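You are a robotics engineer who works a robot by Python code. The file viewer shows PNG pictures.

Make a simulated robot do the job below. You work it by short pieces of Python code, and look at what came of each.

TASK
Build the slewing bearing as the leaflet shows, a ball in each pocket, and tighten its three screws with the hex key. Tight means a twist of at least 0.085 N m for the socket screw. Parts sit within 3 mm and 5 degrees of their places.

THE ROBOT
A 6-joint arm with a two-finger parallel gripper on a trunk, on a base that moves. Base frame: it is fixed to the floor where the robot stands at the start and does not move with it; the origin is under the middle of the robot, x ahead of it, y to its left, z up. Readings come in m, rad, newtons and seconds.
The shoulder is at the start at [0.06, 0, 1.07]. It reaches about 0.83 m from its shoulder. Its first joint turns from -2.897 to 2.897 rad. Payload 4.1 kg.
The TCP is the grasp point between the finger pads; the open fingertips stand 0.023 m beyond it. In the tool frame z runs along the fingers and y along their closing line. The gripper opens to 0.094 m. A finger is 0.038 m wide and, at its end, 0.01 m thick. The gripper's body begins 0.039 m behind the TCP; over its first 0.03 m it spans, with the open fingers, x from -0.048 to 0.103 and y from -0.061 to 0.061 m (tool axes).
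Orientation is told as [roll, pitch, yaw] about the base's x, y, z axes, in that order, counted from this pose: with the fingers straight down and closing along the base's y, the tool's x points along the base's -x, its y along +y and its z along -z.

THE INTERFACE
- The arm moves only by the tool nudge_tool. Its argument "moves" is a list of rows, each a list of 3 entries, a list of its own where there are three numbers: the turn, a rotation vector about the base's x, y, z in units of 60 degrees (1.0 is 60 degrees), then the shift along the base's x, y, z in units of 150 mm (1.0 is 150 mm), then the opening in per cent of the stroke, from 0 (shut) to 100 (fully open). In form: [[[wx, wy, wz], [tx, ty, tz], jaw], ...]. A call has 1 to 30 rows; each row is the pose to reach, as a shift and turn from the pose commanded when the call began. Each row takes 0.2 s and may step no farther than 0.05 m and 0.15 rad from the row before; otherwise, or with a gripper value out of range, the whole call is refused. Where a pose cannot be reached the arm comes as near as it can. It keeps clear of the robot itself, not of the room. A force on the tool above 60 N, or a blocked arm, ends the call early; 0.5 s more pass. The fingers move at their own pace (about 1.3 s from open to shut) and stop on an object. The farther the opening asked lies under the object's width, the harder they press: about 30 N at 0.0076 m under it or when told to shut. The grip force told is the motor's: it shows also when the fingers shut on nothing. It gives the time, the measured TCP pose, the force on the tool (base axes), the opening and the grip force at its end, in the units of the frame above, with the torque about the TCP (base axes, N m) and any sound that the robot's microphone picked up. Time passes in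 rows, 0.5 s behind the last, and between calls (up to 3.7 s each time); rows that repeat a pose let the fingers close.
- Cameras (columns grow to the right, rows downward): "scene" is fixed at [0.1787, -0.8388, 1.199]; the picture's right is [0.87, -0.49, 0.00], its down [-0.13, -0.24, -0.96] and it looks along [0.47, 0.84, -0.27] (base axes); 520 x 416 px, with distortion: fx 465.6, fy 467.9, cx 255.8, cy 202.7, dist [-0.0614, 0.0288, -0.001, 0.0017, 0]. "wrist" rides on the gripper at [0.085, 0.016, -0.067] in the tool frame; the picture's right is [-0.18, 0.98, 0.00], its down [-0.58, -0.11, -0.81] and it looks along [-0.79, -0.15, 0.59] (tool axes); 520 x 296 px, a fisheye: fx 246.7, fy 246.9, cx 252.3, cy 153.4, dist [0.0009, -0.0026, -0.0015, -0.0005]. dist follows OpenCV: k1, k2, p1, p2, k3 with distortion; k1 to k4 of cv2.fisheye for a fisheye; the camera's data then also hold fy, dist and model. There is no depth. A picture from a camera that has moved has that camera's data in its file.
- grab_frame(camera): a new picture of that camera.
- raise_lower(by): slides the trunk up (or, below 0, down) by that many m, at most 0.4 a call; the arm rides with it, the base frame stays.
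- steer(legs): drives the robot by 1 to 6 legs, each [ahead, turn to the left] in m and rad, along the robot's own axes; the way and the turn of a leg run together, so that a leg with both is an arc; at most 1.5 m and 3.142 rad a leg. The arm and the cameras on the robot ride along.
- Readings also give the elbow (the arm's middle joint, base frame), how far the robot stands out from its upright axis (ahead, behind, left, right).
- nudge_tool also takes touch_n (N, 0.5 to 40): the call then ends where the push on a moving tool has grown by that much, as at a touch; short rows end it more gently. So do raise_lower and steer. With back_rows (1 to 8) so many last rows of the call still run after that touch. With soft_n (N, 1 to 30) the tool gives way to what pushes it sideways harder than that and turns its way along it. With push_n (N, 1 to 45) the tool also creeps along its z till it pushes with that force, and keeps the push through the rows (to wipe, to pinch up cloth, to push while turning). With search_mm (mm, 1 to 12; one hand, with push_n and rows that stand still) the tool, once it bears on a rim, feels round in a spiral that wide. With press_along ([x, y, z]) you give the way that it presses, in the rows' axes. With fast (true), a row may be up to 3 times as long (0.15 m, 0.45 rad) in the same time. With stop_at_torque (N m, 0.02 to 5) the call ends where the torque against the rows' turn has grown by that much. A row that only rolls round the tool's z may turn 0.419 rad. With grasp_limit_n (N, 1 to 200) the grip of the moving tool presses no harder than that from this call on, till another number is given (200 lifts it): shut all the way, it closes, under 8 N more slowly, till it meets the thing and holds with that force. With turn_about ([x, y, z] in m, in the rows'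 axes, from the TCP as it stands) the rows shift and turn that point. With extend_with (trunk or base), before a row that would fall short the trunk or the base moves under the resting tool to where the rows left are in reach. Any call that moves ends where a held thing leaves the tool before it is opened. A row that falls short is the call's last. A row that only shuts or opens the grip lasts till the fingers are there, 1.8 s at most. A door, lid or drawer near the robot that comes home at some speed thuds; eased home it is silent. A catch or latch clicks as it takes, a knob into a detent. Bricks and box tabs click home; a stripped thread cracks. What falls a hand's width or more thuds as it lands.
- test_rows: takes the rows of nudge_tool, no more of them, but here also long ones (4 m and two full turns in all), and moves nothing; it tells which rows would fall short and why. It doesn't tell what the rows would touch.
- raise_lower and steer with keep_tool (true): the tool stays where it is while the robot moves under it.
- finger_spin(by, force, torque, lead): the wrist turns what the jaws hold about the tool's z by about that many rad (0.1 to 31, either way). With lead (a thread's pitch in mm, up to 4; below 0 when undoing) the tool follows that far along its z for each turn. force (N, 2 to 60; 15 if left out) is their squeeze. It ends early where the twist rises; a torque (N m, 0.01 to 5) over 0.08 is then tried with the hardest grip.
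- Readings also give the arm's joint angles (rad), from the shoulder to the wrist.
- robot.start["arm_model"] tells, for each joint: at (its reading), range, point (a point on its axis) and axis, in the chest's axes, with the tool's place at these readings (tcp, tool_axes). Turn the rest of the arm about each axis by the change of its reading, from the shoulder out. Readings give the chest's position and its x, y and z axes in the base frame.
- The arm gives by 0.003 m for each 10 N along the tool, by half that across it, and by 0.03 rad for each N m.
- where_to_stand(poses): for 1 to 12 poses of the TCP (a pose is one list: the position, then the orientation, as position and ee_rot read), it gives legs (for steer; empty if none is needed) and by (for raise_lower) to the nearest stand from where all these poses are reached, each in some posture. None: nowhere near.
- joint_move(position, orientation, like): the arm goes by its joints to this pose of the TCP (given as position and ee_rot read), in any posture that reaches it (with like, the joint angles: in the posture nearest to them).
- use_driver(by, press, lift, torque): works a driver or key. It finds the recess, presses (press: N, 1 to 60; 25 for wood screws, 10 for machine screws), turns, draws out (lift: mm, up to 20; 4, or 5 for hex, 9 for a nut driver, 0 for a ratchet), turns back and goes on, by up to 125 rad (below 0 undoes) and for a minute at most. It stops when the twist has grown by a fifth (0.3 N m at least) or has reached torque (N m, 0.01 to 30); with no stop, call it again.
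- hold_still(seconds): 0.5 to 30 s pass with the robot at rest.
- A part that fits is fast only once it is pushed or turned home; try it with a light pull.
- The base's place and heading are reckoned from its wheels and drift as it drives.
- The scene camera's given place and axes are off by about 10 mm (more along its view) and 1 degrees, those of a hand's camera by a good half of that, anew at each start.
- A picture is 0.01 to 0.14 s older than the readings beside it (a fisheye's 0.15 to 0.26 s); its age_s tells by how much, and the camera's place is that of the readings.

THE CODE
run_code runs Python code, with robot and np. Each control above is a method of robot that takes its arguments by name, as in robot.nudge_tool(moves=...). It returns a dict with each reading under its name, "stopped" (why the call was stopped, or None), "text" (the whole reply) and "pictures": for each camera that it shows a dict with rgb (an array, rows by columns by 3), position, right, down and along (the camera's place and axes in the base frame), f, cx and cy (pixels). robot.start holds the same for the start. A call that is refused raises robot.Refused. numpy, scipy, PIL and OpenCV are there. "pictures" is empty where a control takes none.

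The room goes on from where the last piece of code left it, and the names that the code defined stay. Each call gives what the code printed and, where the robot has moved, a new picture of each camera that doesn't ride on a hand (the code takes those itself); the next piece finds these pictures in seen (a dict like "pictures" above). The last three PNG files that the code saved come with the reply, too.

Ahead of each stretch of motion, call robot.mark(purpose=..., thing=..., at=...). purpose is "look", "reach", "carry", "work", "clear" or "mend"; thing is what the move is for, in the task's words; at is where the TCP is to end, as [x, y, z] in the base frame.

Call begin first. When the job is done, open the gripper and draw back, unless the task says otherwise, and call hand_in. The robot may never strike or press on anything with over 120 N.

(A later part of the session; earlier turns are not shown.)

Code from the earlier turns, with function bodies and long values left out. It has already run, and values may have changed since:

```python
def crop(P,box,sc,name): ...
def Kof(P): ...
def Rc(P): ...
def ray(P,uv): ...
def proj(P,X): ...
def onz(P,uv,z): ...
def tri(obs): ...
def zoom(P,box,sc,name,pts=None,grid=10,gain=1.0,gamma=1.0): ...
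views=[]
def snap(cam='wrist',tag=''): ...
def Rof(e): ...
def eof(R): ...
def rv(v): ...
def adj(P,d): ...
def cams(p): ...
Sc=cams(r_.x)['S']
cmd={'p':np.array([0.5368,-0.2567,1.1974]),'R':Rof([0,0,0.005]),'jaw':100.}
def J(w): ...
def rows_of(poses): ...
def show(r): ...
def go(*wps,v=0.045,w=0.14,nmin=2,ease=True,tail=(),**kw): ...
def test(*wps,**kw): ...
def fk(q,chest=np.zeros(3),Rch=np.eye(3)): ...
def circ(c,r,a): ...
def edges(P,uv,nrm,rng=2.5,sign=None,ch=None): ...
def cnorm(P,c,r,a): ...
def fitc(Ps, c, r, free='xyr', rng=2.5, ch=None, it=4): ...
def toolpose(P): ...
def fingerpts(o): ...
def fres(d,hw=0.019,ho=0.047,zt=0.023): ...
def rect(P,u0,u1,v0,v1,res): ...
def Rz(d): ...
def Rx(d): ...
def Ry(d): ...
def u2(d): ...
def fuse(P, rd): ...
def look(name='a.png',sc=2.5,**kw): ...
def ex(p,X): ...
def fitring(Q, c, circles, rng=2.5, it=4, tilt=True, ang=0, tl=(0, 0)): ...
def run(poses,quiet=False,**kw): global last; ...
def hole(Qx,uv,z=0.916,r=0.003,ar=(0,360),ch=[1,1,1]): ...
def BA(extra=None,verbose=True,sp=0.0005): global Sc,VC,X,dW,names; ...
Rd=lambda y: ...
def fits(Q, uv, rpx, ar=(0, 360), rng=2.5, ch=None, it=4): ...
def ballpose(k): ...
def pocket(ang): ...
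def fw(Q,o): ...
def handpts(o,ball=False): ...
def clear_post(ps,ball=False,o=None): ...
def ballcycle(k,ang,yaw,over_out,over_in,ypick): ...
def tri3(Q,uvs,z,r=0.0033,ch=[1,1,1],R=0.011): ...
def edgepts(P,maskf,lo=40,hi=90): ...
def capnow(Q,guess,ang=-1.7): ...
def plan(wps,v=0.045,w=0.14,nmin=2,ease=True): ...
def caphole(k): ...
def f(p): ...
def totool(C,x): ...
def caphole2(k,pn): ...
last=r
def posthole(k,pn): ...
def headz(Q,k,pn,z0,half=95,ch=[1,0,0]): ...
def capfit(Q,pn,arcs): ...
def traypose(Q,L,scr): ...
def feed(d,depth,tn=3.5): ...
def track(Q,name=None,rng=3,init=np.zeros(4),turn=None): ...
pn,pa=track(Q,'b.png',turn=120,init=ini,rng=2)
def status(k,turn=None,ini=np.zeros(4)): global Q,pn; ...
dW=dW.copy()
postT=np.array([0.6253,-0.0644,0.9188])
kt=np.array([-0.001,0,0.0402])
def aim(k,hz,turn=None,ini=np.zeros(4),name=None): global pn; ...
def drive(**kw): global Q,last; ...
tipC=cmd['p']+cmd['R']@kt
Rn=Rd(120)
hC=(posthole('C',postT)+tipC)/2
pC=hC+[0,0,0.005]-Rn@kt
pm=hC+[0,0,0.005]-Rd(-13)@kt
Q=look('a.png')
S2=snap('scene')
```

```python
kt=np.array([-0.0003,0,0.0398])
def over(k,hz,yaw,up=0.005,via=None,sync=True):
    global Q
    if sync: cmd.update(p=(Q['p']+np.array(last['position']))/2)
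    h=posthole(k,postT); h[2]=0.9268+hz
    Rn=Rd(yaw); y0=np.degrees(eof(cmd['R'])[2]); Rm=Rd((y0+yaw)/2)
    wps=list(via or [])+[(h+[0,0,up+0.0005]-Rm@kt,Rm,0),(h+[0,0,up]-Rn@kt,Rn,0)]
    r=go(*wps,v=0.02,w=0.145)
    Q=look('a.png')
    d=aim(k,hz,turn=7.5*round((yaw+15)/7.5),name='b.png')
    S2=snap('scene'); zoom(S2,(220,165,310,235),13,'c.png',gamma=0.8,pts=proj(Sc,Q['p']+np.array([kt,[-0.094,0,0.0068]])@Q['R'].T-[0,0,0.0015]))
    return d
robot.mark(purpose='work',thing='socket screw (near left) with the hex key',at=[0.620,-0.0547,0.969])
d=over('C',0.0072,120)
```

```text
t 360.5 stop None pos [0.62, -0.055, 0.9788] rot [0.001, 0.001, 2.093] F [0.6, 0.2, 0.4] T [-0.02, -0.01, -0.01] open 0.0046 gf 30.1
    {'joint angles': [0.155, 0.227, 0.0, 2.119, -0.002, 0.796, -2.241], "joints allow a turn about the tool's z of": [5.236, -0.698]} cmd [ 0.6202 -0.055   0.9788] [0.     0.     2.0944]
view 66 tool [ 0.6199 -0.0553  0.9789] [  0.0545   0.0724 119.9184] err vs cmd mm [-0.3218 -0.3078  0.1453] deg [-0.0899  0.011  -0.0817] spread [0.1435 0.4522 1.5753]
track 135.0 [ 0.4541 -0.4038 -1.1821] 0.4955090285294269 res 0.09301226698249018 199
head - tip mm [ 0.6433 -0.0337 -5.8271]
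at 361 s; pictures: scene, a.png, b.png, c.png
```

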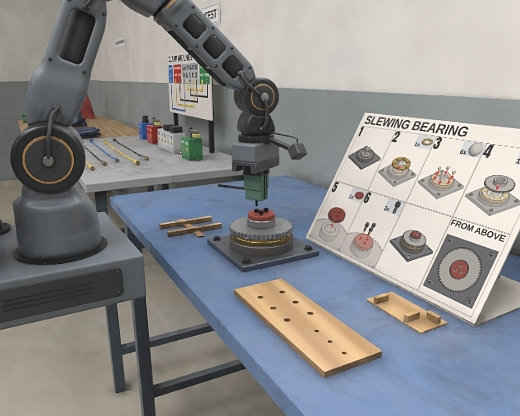

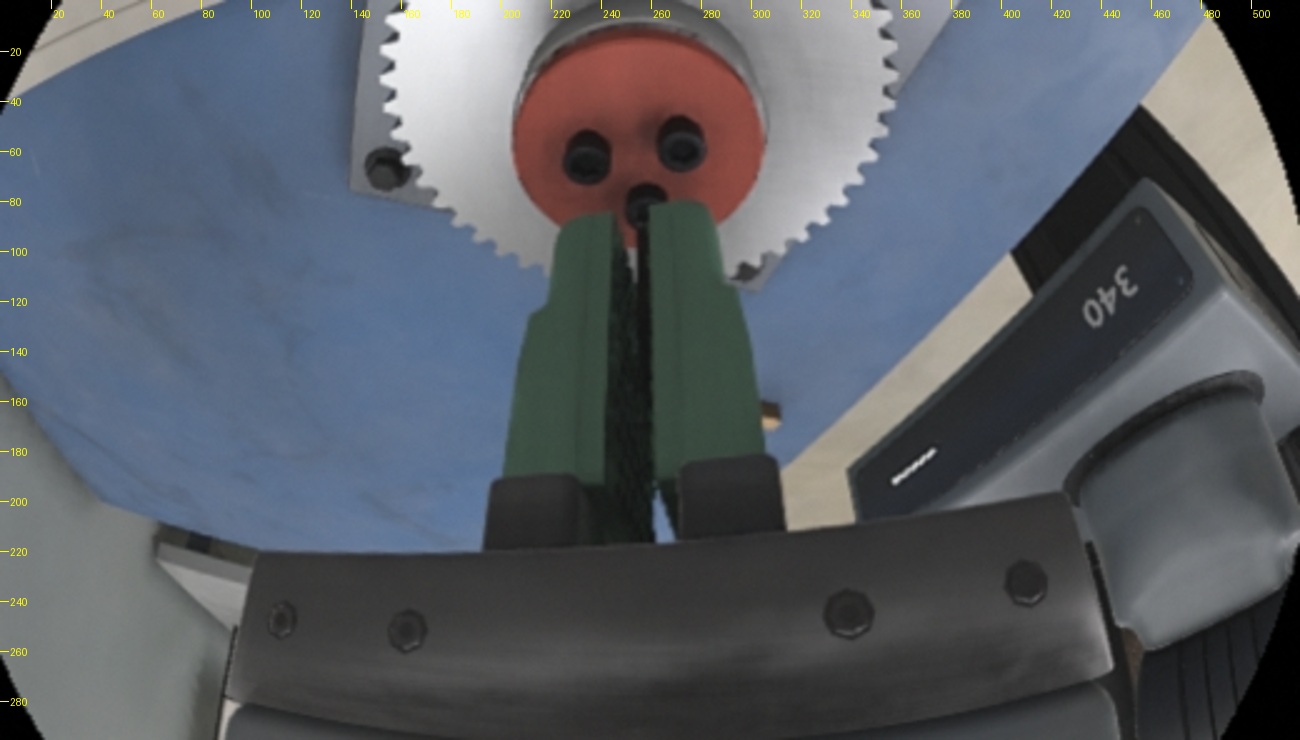

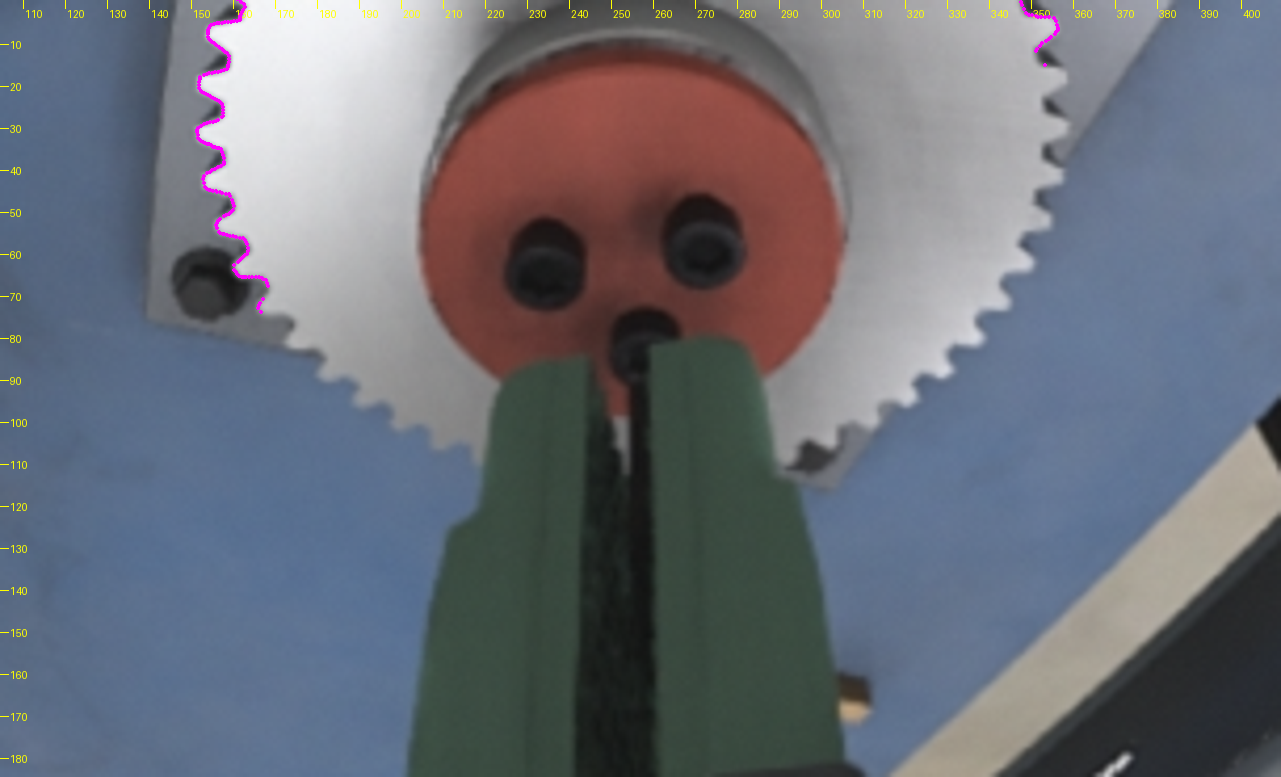

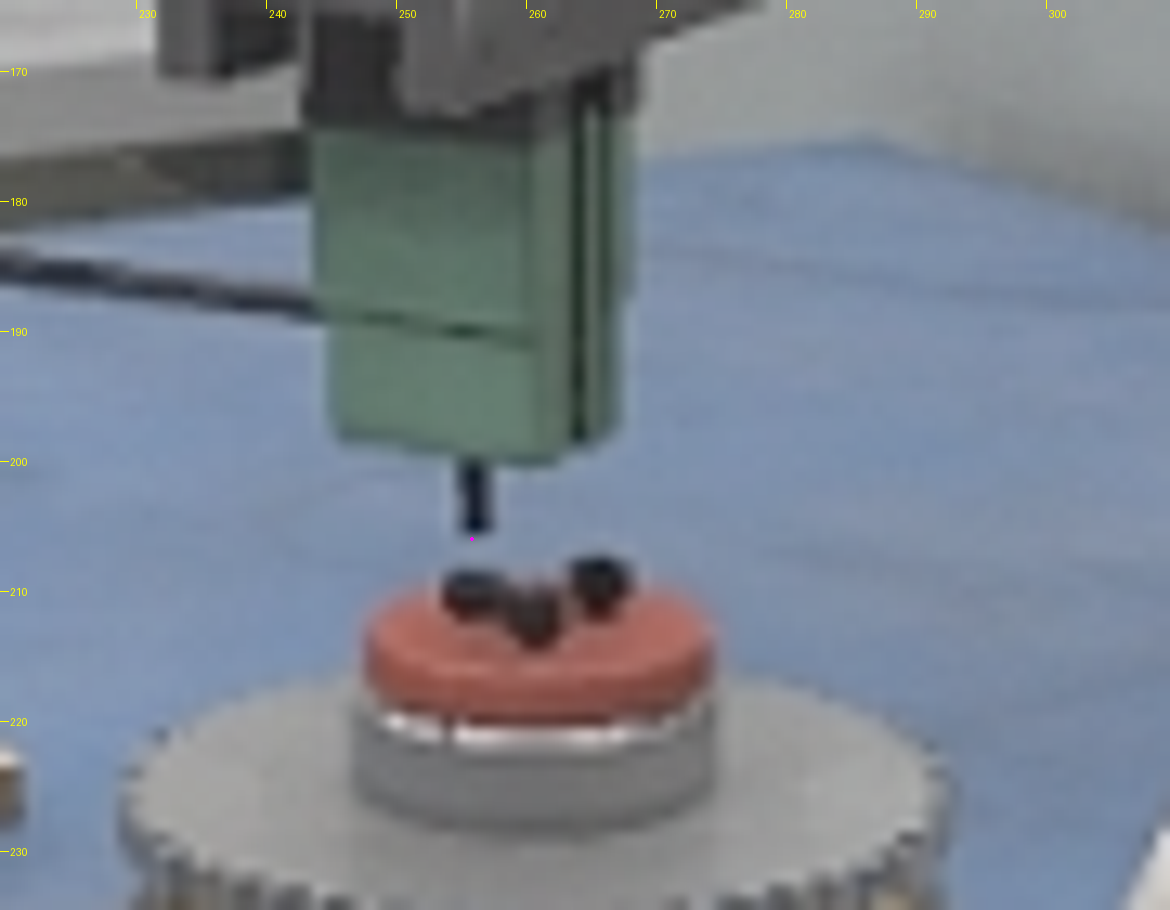

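```python
r=drive(by=40,press=10,lift=5,torque=0.2)
```

```text
time_s: 379.7
position: [0.6212, -0.0544, 0.9687]
ee_rot: [0.006, -0.013, -0.808]
wrist_force: [-0.9, 0.8, 0.0]
ft_torque: [-0.01, 0.02, 0.01]
opening: 0.0046
gripper_force: 29.7
joint angles: [0.152, 0.244, 0.0, 2.135, -0.005, 0.749, 0.663]
elbow: [0.3604, -0.0177, 1.3651]
trunk travel left (down, up): [-0.5, 0.09]
robot x, y, heading: [0.1924, 0.0004, 0.007]
stands out: [0.48, 0.255, 0.271, 0.268]
chest position: [0.1927, -0.0, 1.0705]
chest axes: [[1.0, 0.0049, 0.0], [-0.0049, 1.0, -0.0001], [0.0, 0.0001, 1.0]]
turned: 0.07
stopped: the twist has grown
view 67 tool [ 0.6204 -0.0546  0.9688] [  0.3246  -0.7172 -46.2473] err vs cmd mm [-0.8443 -0.1863  0.133 ] deg [0.0067 0.033  0.0475] spread [1.7574 0.3988 0.5786]
at 380 s; pictures: scene, a.png, c.png
```

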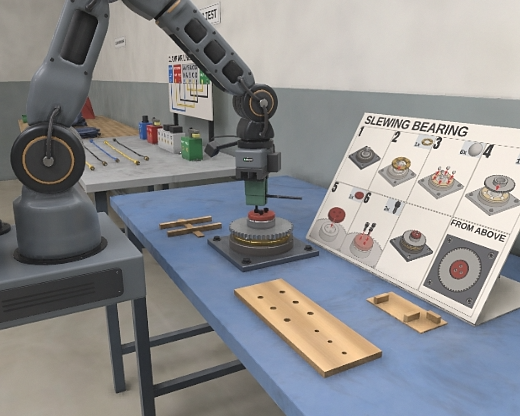

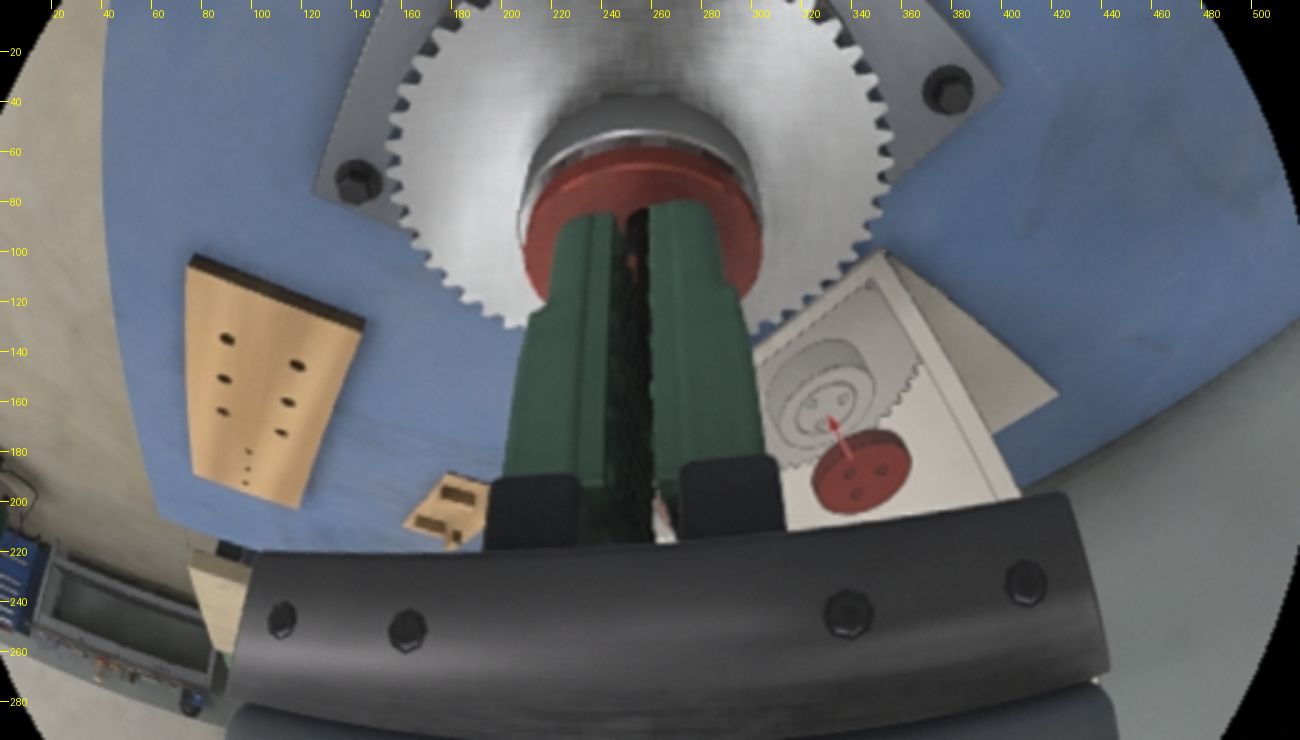

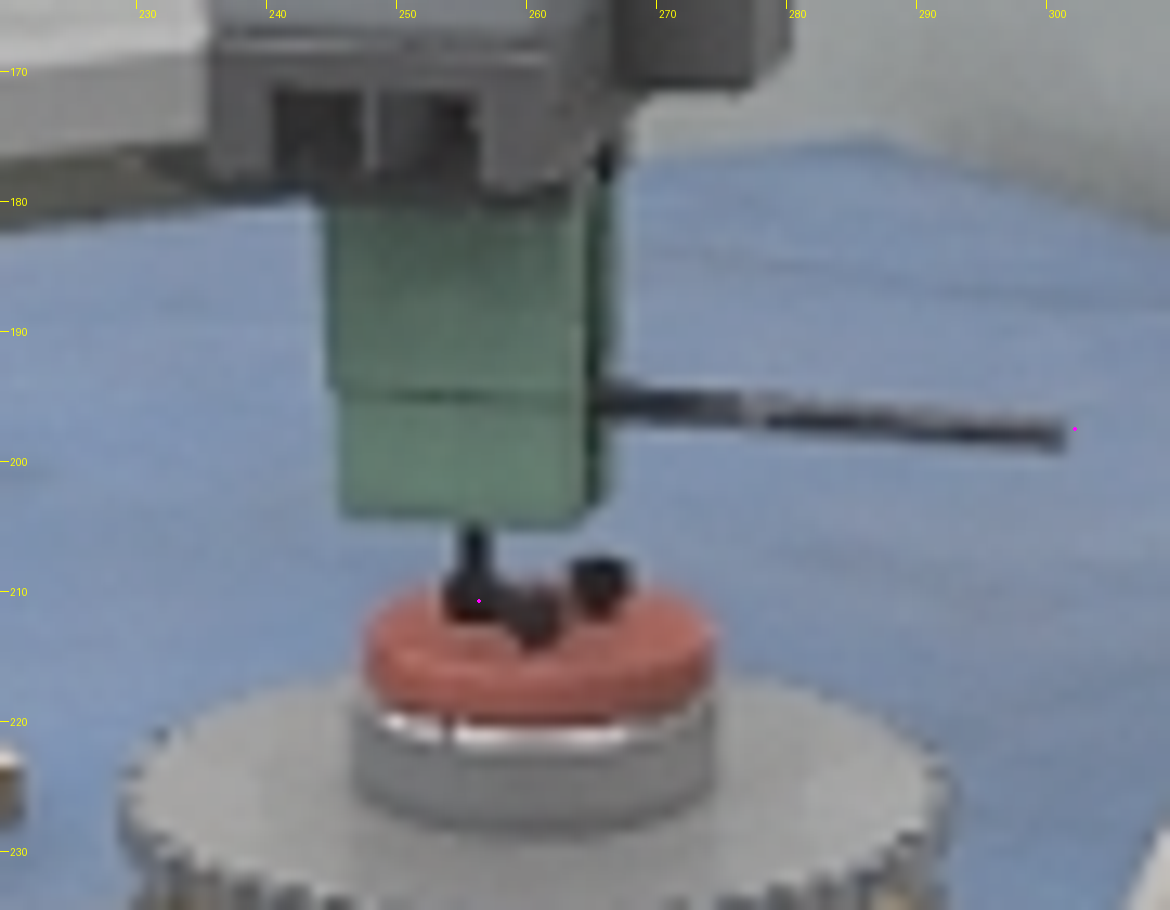

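```python
cmd.update(p=(Q['p']+np.array(last['position']))/2)
def twist(lim=0.12,step=0.008,N=30):
    global last
    ax=cmd['R'][:,2]; p0=cmd['p'].copy(); Ra=cmd['R'].copy()
    rows=[[[float(x) for x in ax*step*(i+1)/np.radians(60)],[0,0,0],0] for i in range(N)]
    y0=last['ee_rot'][2]
    r=robot.nudge_tool(moves=rows,stop_at_torque=lim); last=r
    print(r['text']); print('turned',y0-r['ee_rot'][2])
    cmd.update(R=Rof(r['ee_rot']))
    return r
robot.mark(purpose='work',thing='socket screw (near left): check its twist',at=[float(x) for x in cmd['p']])
r=twist()
```

```text
time_s: 382.3
position: [0.6214, -0.0544, 0.9688]
ee_rot: [0.003, -0.01, -0.889]
wrist_force: [-0.4, 0.6, 0.8]
ft_torque: [-0.03, 0.04, 0.11]
opening: 0.0046
gripper_force: 30.4
joint angles: [0.152, 0.248, 0.0, 2.131, -0.005, 0.756, 0.745]
elbow: [0.3646, -0.0169, 1.3656]
joints allow a turn about the tool's z of: [2.269, -3.665]
trunk travel left (down, up): [-0.5, 0.09]
robot x, y, heading: [0.1924, 0.0004, 0.007]
stands out: [0.482, 0.255, 0.271, 0.268]
chest position: [0.1927, -0.0, 1.0706]
chest axes: [[1.0, 0.0051, 0.0001], [-0.0051, 1.0, -0.0001], [-0.0001, 0.0001, 1.0]]
stopped in row 12: the torque grew by the amount asked; the commanded pose is now the measured one
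turned 0.08099999999999996
at 382 s; pictures: scene
```

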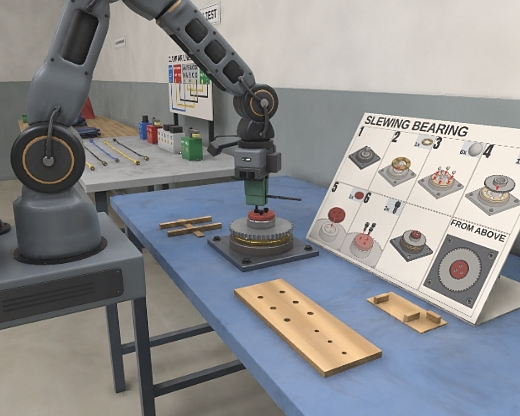

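```python
Q66=Q
Qv=adj(views[66],dW); pn66,_=track(Qv,None,turn=135)
hA=headz(Qv,'A',pn66,0.0087); hB=headz(Qv,'B',pn66,0.0087)
cmd.update(p=(np.array(last['position'])+Q['p'])/2)
p0=cmd['p'].copy(); Ra=Rz(3)@cmd['R']
robot.mark(purpose='carry',thing='hex key to the far socket screw',at=[0.636,-0.0647,0.980])
d=over('A',0.0087,120,via=[(p0+[0,0,0.0005],Ra,0),(p0+[0,0,0.006],Ra,0),(p0+[0,0,0.012],Ra,0)],sync=False)
headz(Q,'C',pn,0.006)
```

```text
track 135 [ 0.4541 -0.4038 -1.1821] 0.4955090285294269 res 0.09301226698249018 199
head A top above cap mm 9.18160517025391 (np.float64(0.09227827817620018), 48)
head B top above cap mm 9.029669683603643 (np.float64(0.30057194567437384), 48)
t 387.4 stop None pos [0.636, -0.0642, 0.9805] rot [0.001, 0.009, 2.091] F [-0.6, -0.2, -1.0] T [-0.01, -0.01, 0.02] open 0.0046 gf 29.7
    {'joint angles': [0.171, 0.271, 0.0, 2.054, -0.01, 0.813, -2.251], "joints allow a turn about the tool's z of": [5.236, -0.698]} cmd [ 0.6364 -0.065   0.9803] [0.     0.     2.0944]
view 68 tool [ 0.6361 -0.0649  0.9804] [  0.0986   0.4789 119.8719] err vs cmd mm [-0.3895  0.1128  0.1137] deg [-0.4642 -0.1536 -0.1285] spread [0.834  1.1087 0.2281]
track 135.0 [ 0.5547 -0.2321 -0.5826] 0.26406871977142604 res 0.10962322724666647 279
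head - tip mm [ 0.6973 -0.0227 -5.1953]
Traceback (most recent call last):
  File "code109", line 8, in <module>
    headz(Q,'C',pn,0.006)
    ~~~~~^^^^^^^^^^^^^^^^
  File "code75", line 6, in headz
    f_=fitc([(Q,(az-half,az+half))],[h[0],h[1],pn[2]+0.008+z0],0.0047,'z',rng=3,ch=ch,it=6)
  File "code11", line 65, in fitc
    s=least_squares(f,p[idx],loss='cauchy',f_scale=0.3,x_scale=0.001); p[idx]=s.x; rng=max(1.5,rng*0.8)
  File "code11", line 64, in f
    return np.concatenate([((proj(P,circ(q[:3],q[3],a))-e)*n).sum(1) for P,a,e,n in D if len(a)])
           ~~~~~~~~~~~~~~^^^^^^^^^^^^^^^^^^^^^^^^^^^^^^^^^^^^^^^^^^^^^^^^^^^^^^^^^^^^^^^^^^^^^^^^
ValueError: need at least one array to concatenate
at 387 s; pictures: scene, a.png, b.png, c.png
```

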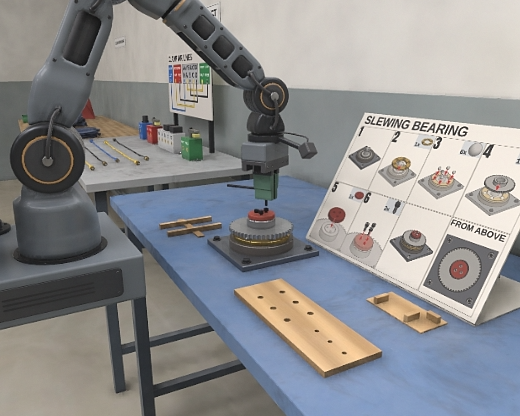

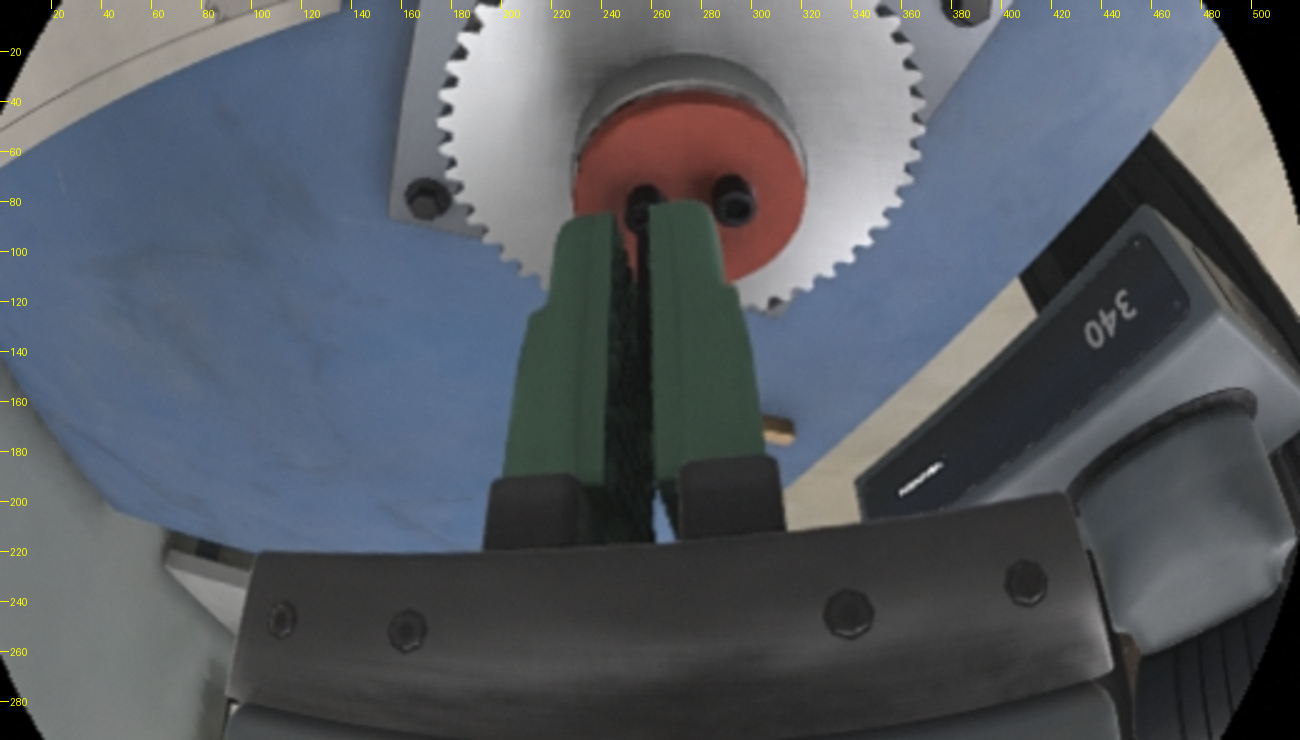

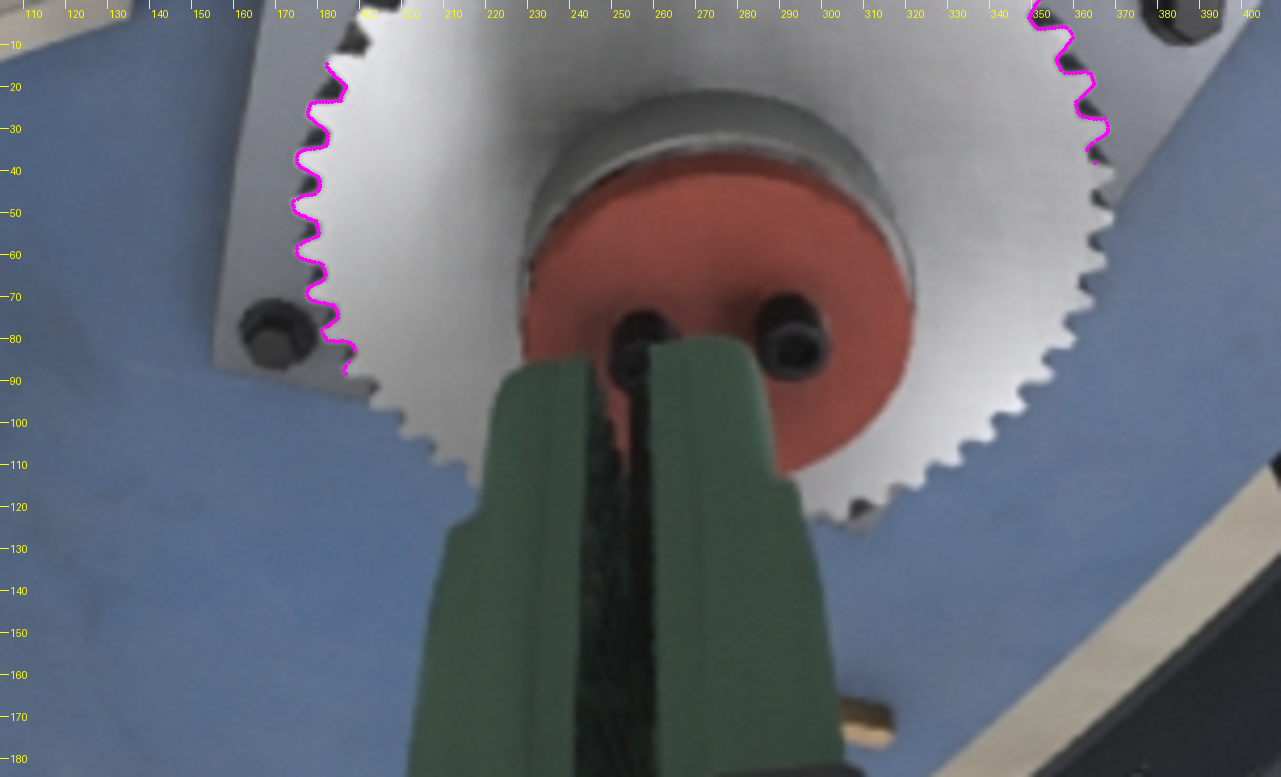

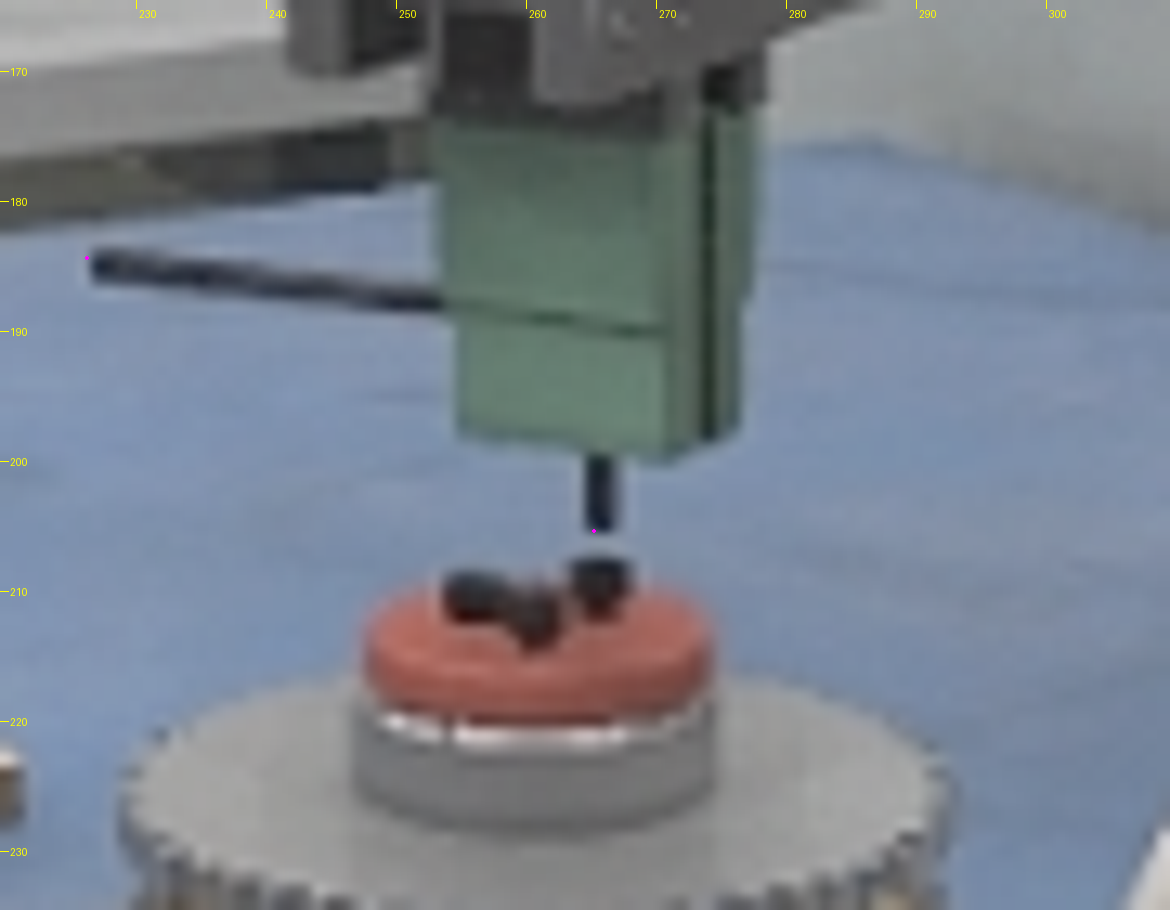

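```python
robot.mark(purpose='work',thing='socket screw (far) with the hex key',at=[0.636,-0.0647,0.969])
r=drive(by=40,press=10,lift=5,torque=0.2)
```

```text
time_s: 438.2
position: [0.6354, -0.0636, 0.9784]
ee_rot: [0.01, -0.001, -2.553]
wrist_force: [0.9, -0.4, -0.4]
ft_torque: [-0.02, -0.01, 0.01]
opening: 0.0046
gripper_force: 30.4
joint angles: [0.169, 0.271, 0.0, 2.059, -0.01, 0.806, 2.396]
elbow: [0.3679, -0.0197, 1.3614]
trunk travel left (down, up): [-0.5, 0.09]
robot x, y, heading: [0.1924, 0.0004, 0.007]
stands out: [0.553, 0.255, 0.271, 0.268]
chest position: [0.1928, -0.0, 1.0706]
chest axes: [[1.0, 0.005, -0.0001], [-0.005, 1.0, 0.0], [0.0, 0.0, 1.0]]
turned: 9.146
view 69 tool [ 0.6354 -0.0641  0.9783] [   0.5325   -0.0597 -146.2239] err vs cmd mm [ 0.0232 -0.4896 -0.1217] deg [0.0323 0.0245 0.0522] spread [1.3017 0.8266 1.7205]
at 438 s; pictures: scene, a.png, c.png
```

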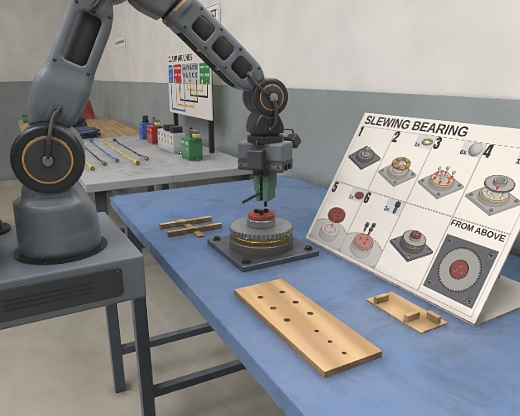

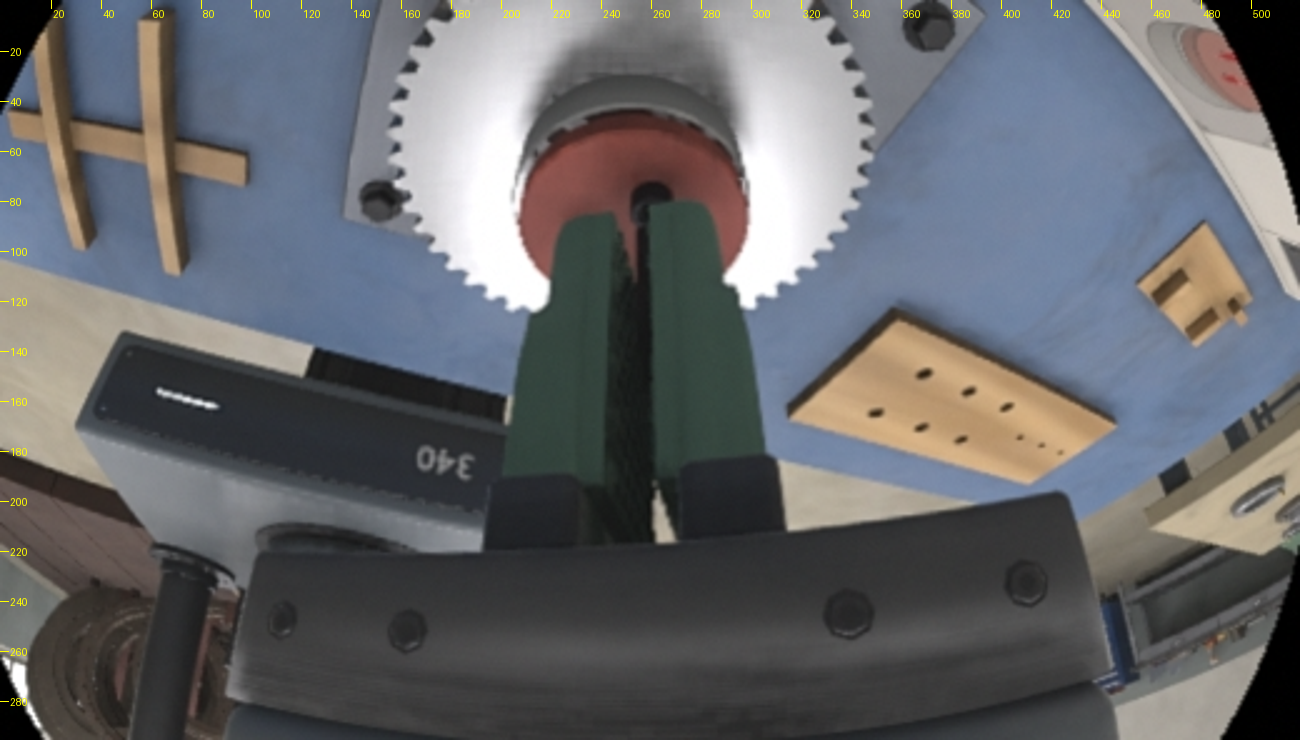

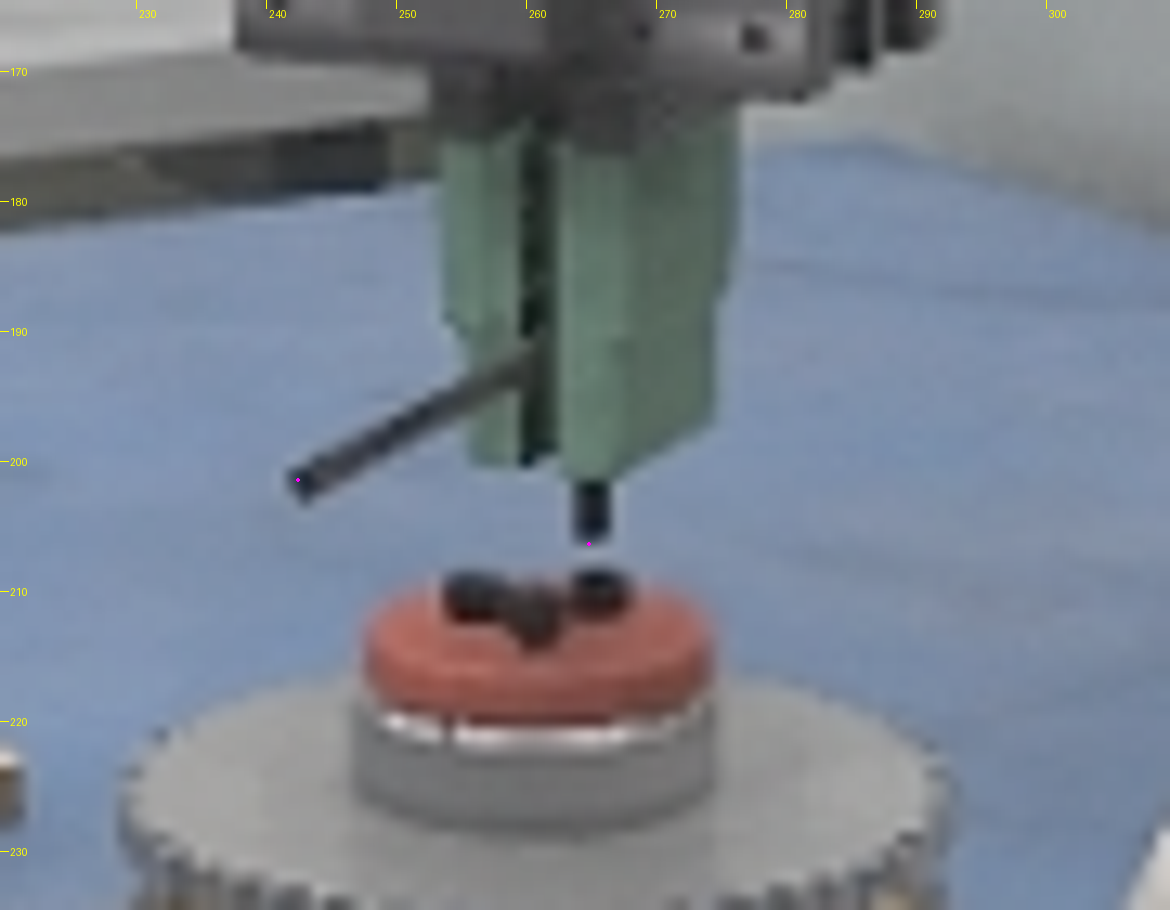

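```python
d=over('A',0.0073,0)
if np.hypot(*d[:2])<0.0015 and -0.009<d[2]<-0.003:
    r=drive(by=40,press=10,lift=5,torque=0.2)
```

```text
t 442.6 stop None pos [0.6352, -0.0659, 0.9778] rot [-0.003, -0.001, -0.002] F [0.1, 0.1, -0.5] T [0.03, 0.04, -0.01] open 0.0046 gf 29.6
    {'joint angles': [0.176, 0.276, 0.0, 2.053, -0.002, 0.815, -0.168], "joints allow a turn about the tool's z of": [3.142, -2.793]} cmd [ 0.636  -0.0647  0.9789] [ 0.  0. -0.]
view 70 tool [ 0.6357 -0.0661  0.9784] [-0.11    0.0633 -0.0709] err vs cmd mm [-0.2888 -1.3528 -0.5063] deg [-0.11    0.0634 -0.0708] spread [0.7926 0.3239 0.9885]
track 15.0 [-0.4198 -0.5689 -1.3868] 0.6885510169709278 res 0.10318276731915568 195
head - tip mm [-0.2269  0.8606 -5.3803]
time_s: 473.6
position: [0.6359, -0.0647, 0.9684]
ee_rot: [-0.008, -0.014, 0.555]
wrist_force: [0.1, 0.4, 0.4]
ft_torque: [-0.02, 0.03, -0.01]
opening: 0.0046
gripper_force: 29.8
joint angles: [0.175, 0.288, 0.0, 2.072, 0.007, 0.766, -0.728]
elbow: [0.3741, -0.0213, 1.3586]
trunk travel left (down, up): [-0.5, 0.09]
robot x, y, heading: [0.1924, 0.0004, 0.007]
stands out: [0.492, 0.255, 0.271, 0.268]
chest position: [0.1927, -0.0, 1.0705]
chest axes: [[1.0, 0.005, 0.0], [-0.005, 1.0, -0.0001], [0.0, 0.0001, 1.0]]
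turned: 5.061
stopped: the twist has grown
view 71 tool [ 0.6359 -0.0647  0.9685] [-0.3949 -0.8178 31.7139] err vs cmd mm [-0.0011 -0.0126  0.1015] deg [ 0.0622  0.02   -0.0843] spread [0.8893 0.0777 0.9042]
at 474 s; pictures: scene, b.png, a.png, c.png
```

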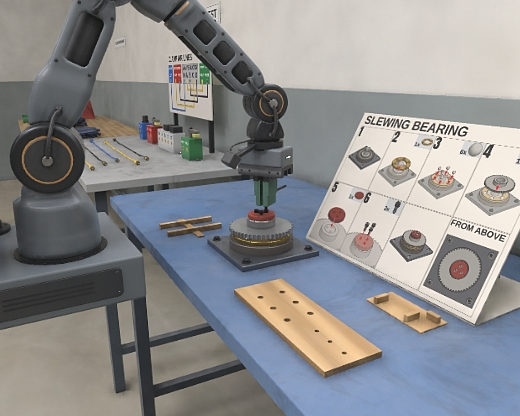

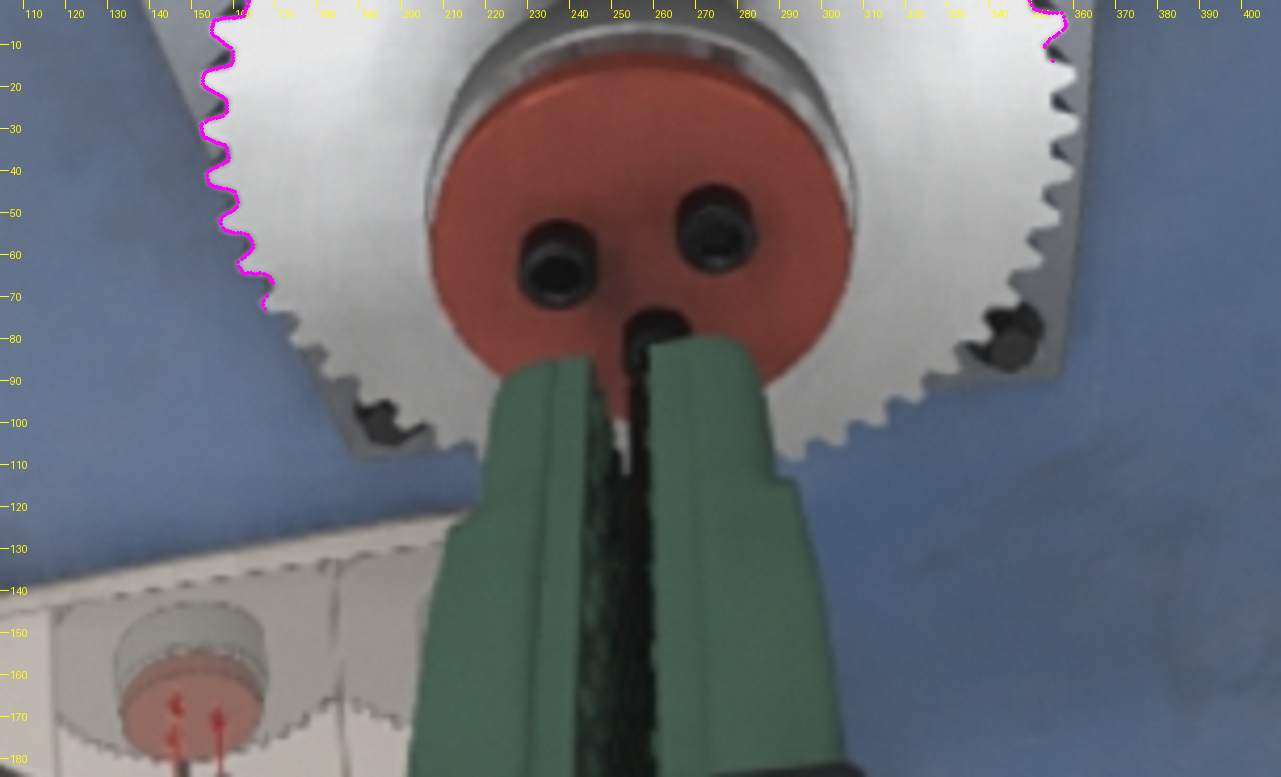

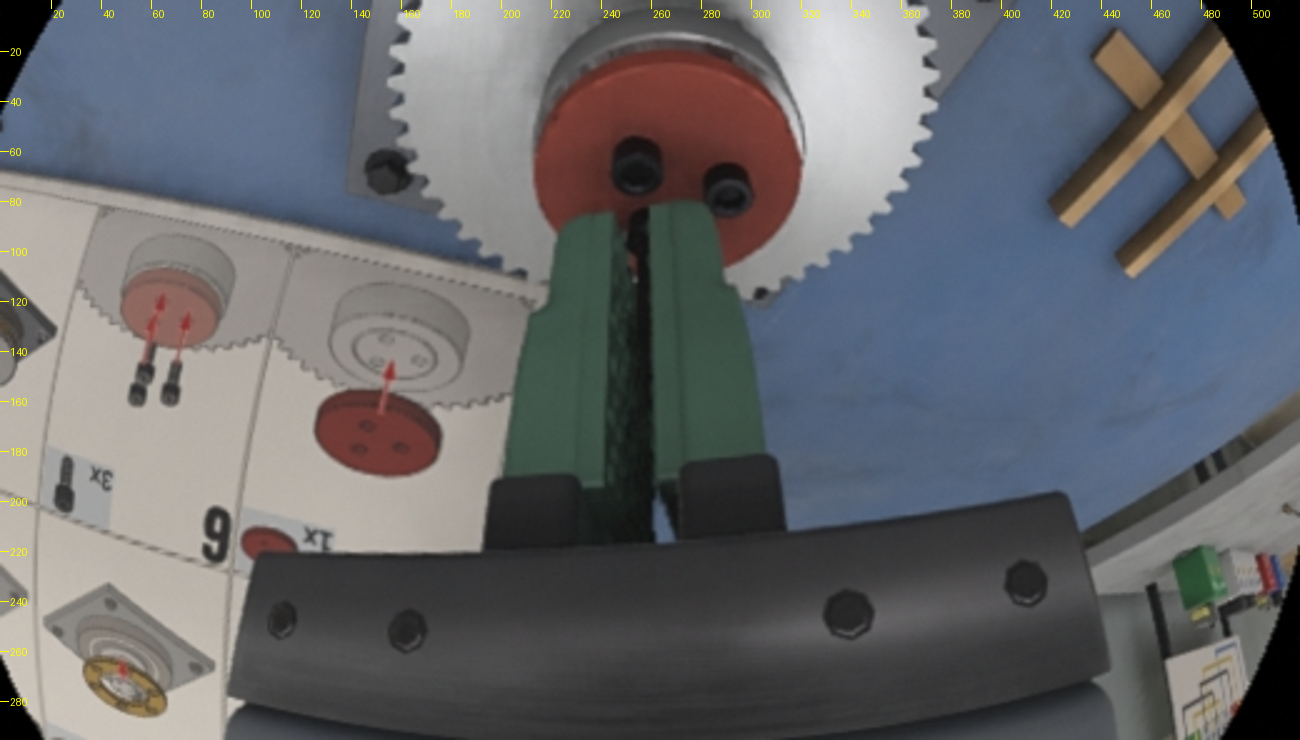

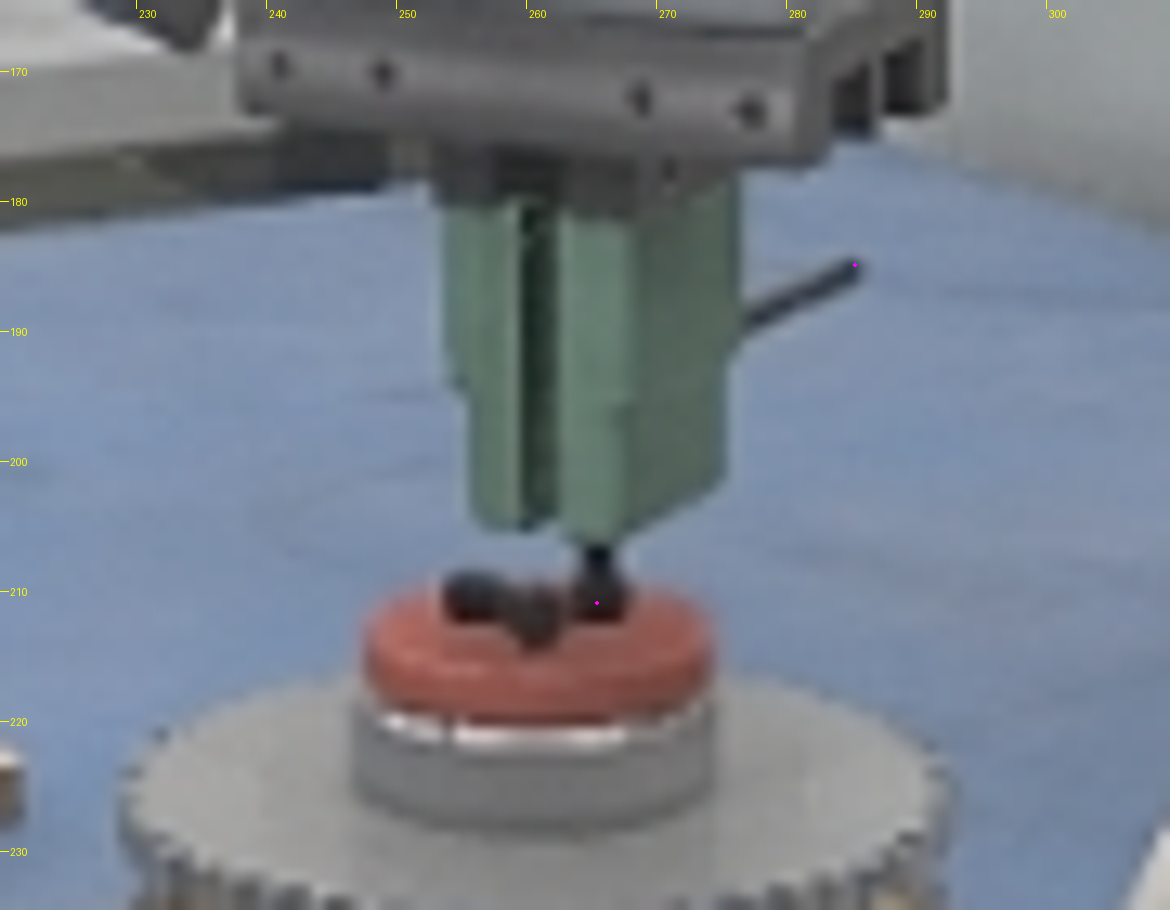

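```python
pn_,_=track(Q,None,turn=45); headz(Q,'C',pn_,0.006); headz(Q,'B',pn_,0.0087)
cmd.update(p=(Q['p']+np.array(last['position']))/2)
robot.mark(purpose='work',thing='socket screw (far): check its twist',at=[float(x) for x in cmd['p']])
r=twist()
```

```text
track 45 [-0.1223 -0.4489 -0.8154] -0.07470823315014387 res 0.09251127365065492 218
head C top above cap mm 5.907937060109954 (np.float64(0.18135379134780205), 48)
head B top above cap mm 8.783588933096727 (np.float64(0.10205083650067454), 48)
time_s: 476.8
position: [0.6361, -0.0647, 0.9684]
ee_rot: [-0.003, -0.011, 0.463]
wrist_force: [0.4, 0.3, 0.2]
ft_torque: [-0.01, -0.02, 0.05]
opening: 0.0046
gripper_force: 29.8
joint angles: [0.175, 0.291, 0.0, 2.068, 0.005, 0.77, -0.637]
elbow: [0.3764, -0.0223, 1.3592]
joints allow a turn about the tool's z of: [3.665, -2.269]
trunk travel left (down, up): [-0.5, 0.09]
robot x, y, heading: [0.1924, 0.0004, 0.007]
stands out: [0.493, 0.255, 0.271, 0.268]
chest position: [0.1927, -0.0, 1.0706]
chest axes: [[1.0, 0.005, 0.0], [-0.005, 1.0, 0.0], [0.0, 0.0, 1.0]]
stopped in row 14: the torque grew by the amount asked; the commanded pose is now the measured one
turned 0.09200000000000003
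at 477 s; pictures: scene
```

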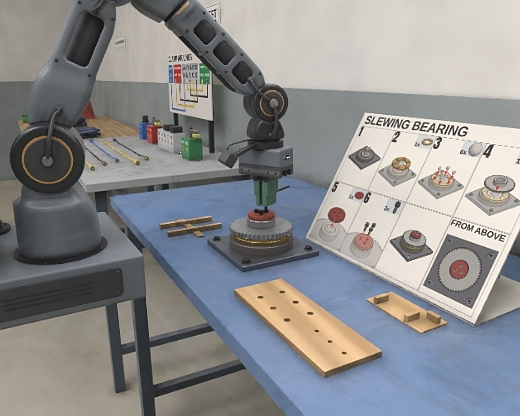

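```python
r=twist(lim=0.11,step=0.006,N=30)
```

```text
time_s: 477.9
position: [0.6359, -0.0647, 0.9684]
ee_rot: [-0.005, -0.013, 0.455]
wrist_force: [-0.7, -0.6, 0.8]
ft_torque: [-0.04, -0.02, 0.09]
opening: 0.0046
gripper_force: 29.9
joint angles: [0.175, 0.288, 0.0, 2.072, 0.007, 0.766, -0.63]
elbow: [0.3723, -0.0196, 1.3576]
joints allow a turn about the tool's z of: [3.491, -2.269]
trunk travel left (down, up): [-0.5, 0.09]
robot x, y, heading: [0.1924, 0.0004, 0.007]
stands out: [0.493, 0.255, 0.271, 0.268]
chest position: [0.1927, -0.0001, 1.0706]
chest axes: [[1.0, 0.005, 0.0], [-0.005, 1.0, 0.0], [0.0, 0.0, 1.0]]
stopped in row 4: the torque grew by the amount asked; the commanded pose is now the measured one
turned 0.008000000000000007
at 478 s; pictures: scene
```

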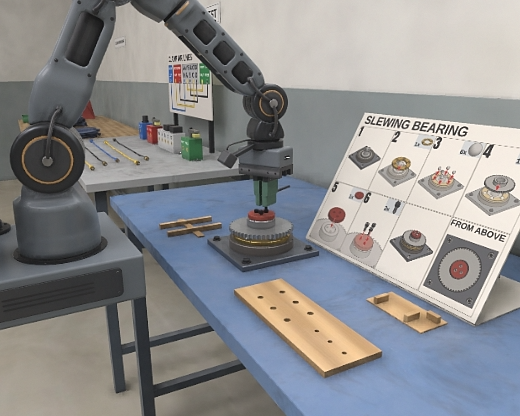

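```python
cmd.update(p=(np.array(last['position'])+Q['p'])/2)
p0=cmd['p'].copy(); Ra=Rz(3)@cmd['R']
robot.mark(purpose='carry',thing='hex key to the last socket screw',at=[0.6195,-0.0738,0.980])
d=over('B',0.0088,0,via=[(p0+[0,0,0.0005],Ra,0),(p0+[0,0,0.006],Ra,0),(p0+[0,0,0.012],Ra,0)],sync=False)
if np.hypot(*d[:2])<0.0015 and -0.009<d[2]<-0.003:
    robot.mark(purpose='work',thing='socket screw (near right) with the hex key',at=[0.6195,-0.0738,0.969])
    r=drive(by=40,press=10,lift=5,torque=0.2)
```

```text
t 479.7 stop None pos [0.6205, -0.0723, 0.9799] rot [-0.002, -0.001, -0.002] F [0.0, 0.0, 0.6] T [0.02, 0.01, 0.01] open 0.0046 gf 29.7
    {'joint angles': [0.204, 0.232, 0.0, 2.105, 0.0, 0.801, -0.197], "joints allow a turn about the tool's z of": [3.142, -2.793]} cmd [ 0.6192 -0.0738  0.9804] [0. 0. 0.]
view 72 tool [ 0.6204 -0.0731  0.9806] [-0.0835 -0.1145 -0.0945] err vs cmd mm [1.1634 0.6576 0.2451] deg [-0.0836 -0.1144 -0.0946] spread [0.6763 1.6185 1.7844]
track 15.0 [ 0.1064  0.1427 -0.8587] -0.024333106878498472 res 0.08978189644505326 274
head - tip mm [-1.2765 -0.4562 -5.6045]
time_s: 531.1
position: [0.6185, -0.0742, 0.9765]
ee_rot: [0.005, -0.011, -2.463]
wrist_force: [-0.7, 0.4, -0.3]
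ft_torque: [-0.02, -0.01, -0.01]
opening: 0.0046
gripper_force: 29.8
joint angles: [0.201, 0.241, 0.0, 2.108, -0.014, 0.796, 2.276]
elbow: [0.3583, -0.0199, 1.3629]
trunk travel left (down, up): [-0.5, 0.09]
robot x, y, heading: [0.1924, 0.0004, 0.007]
stands out: [0.534, 0.255, 0.271, 0.268]
chest position: [0.1927, -0.0, 1.0706]
chest axes: [[1.0, 0.0049, 0.0], [-0.0049, 1.0, -0.0001], [0.0, 0.0001, 1.0]]
turned: 5.114
view 73 tool [ 0.6187 -0.0741  0.9769] [   0.2236   -0.5704 -141.0576] err vs cmd mm [0.1722 0.1285 0.4289] deg [ 0.0865 -0.007   0.0613] spread [1.6091 0.7905 0.9769]
at 531 s; pictures: scene, b.png, a.png, c.png
```

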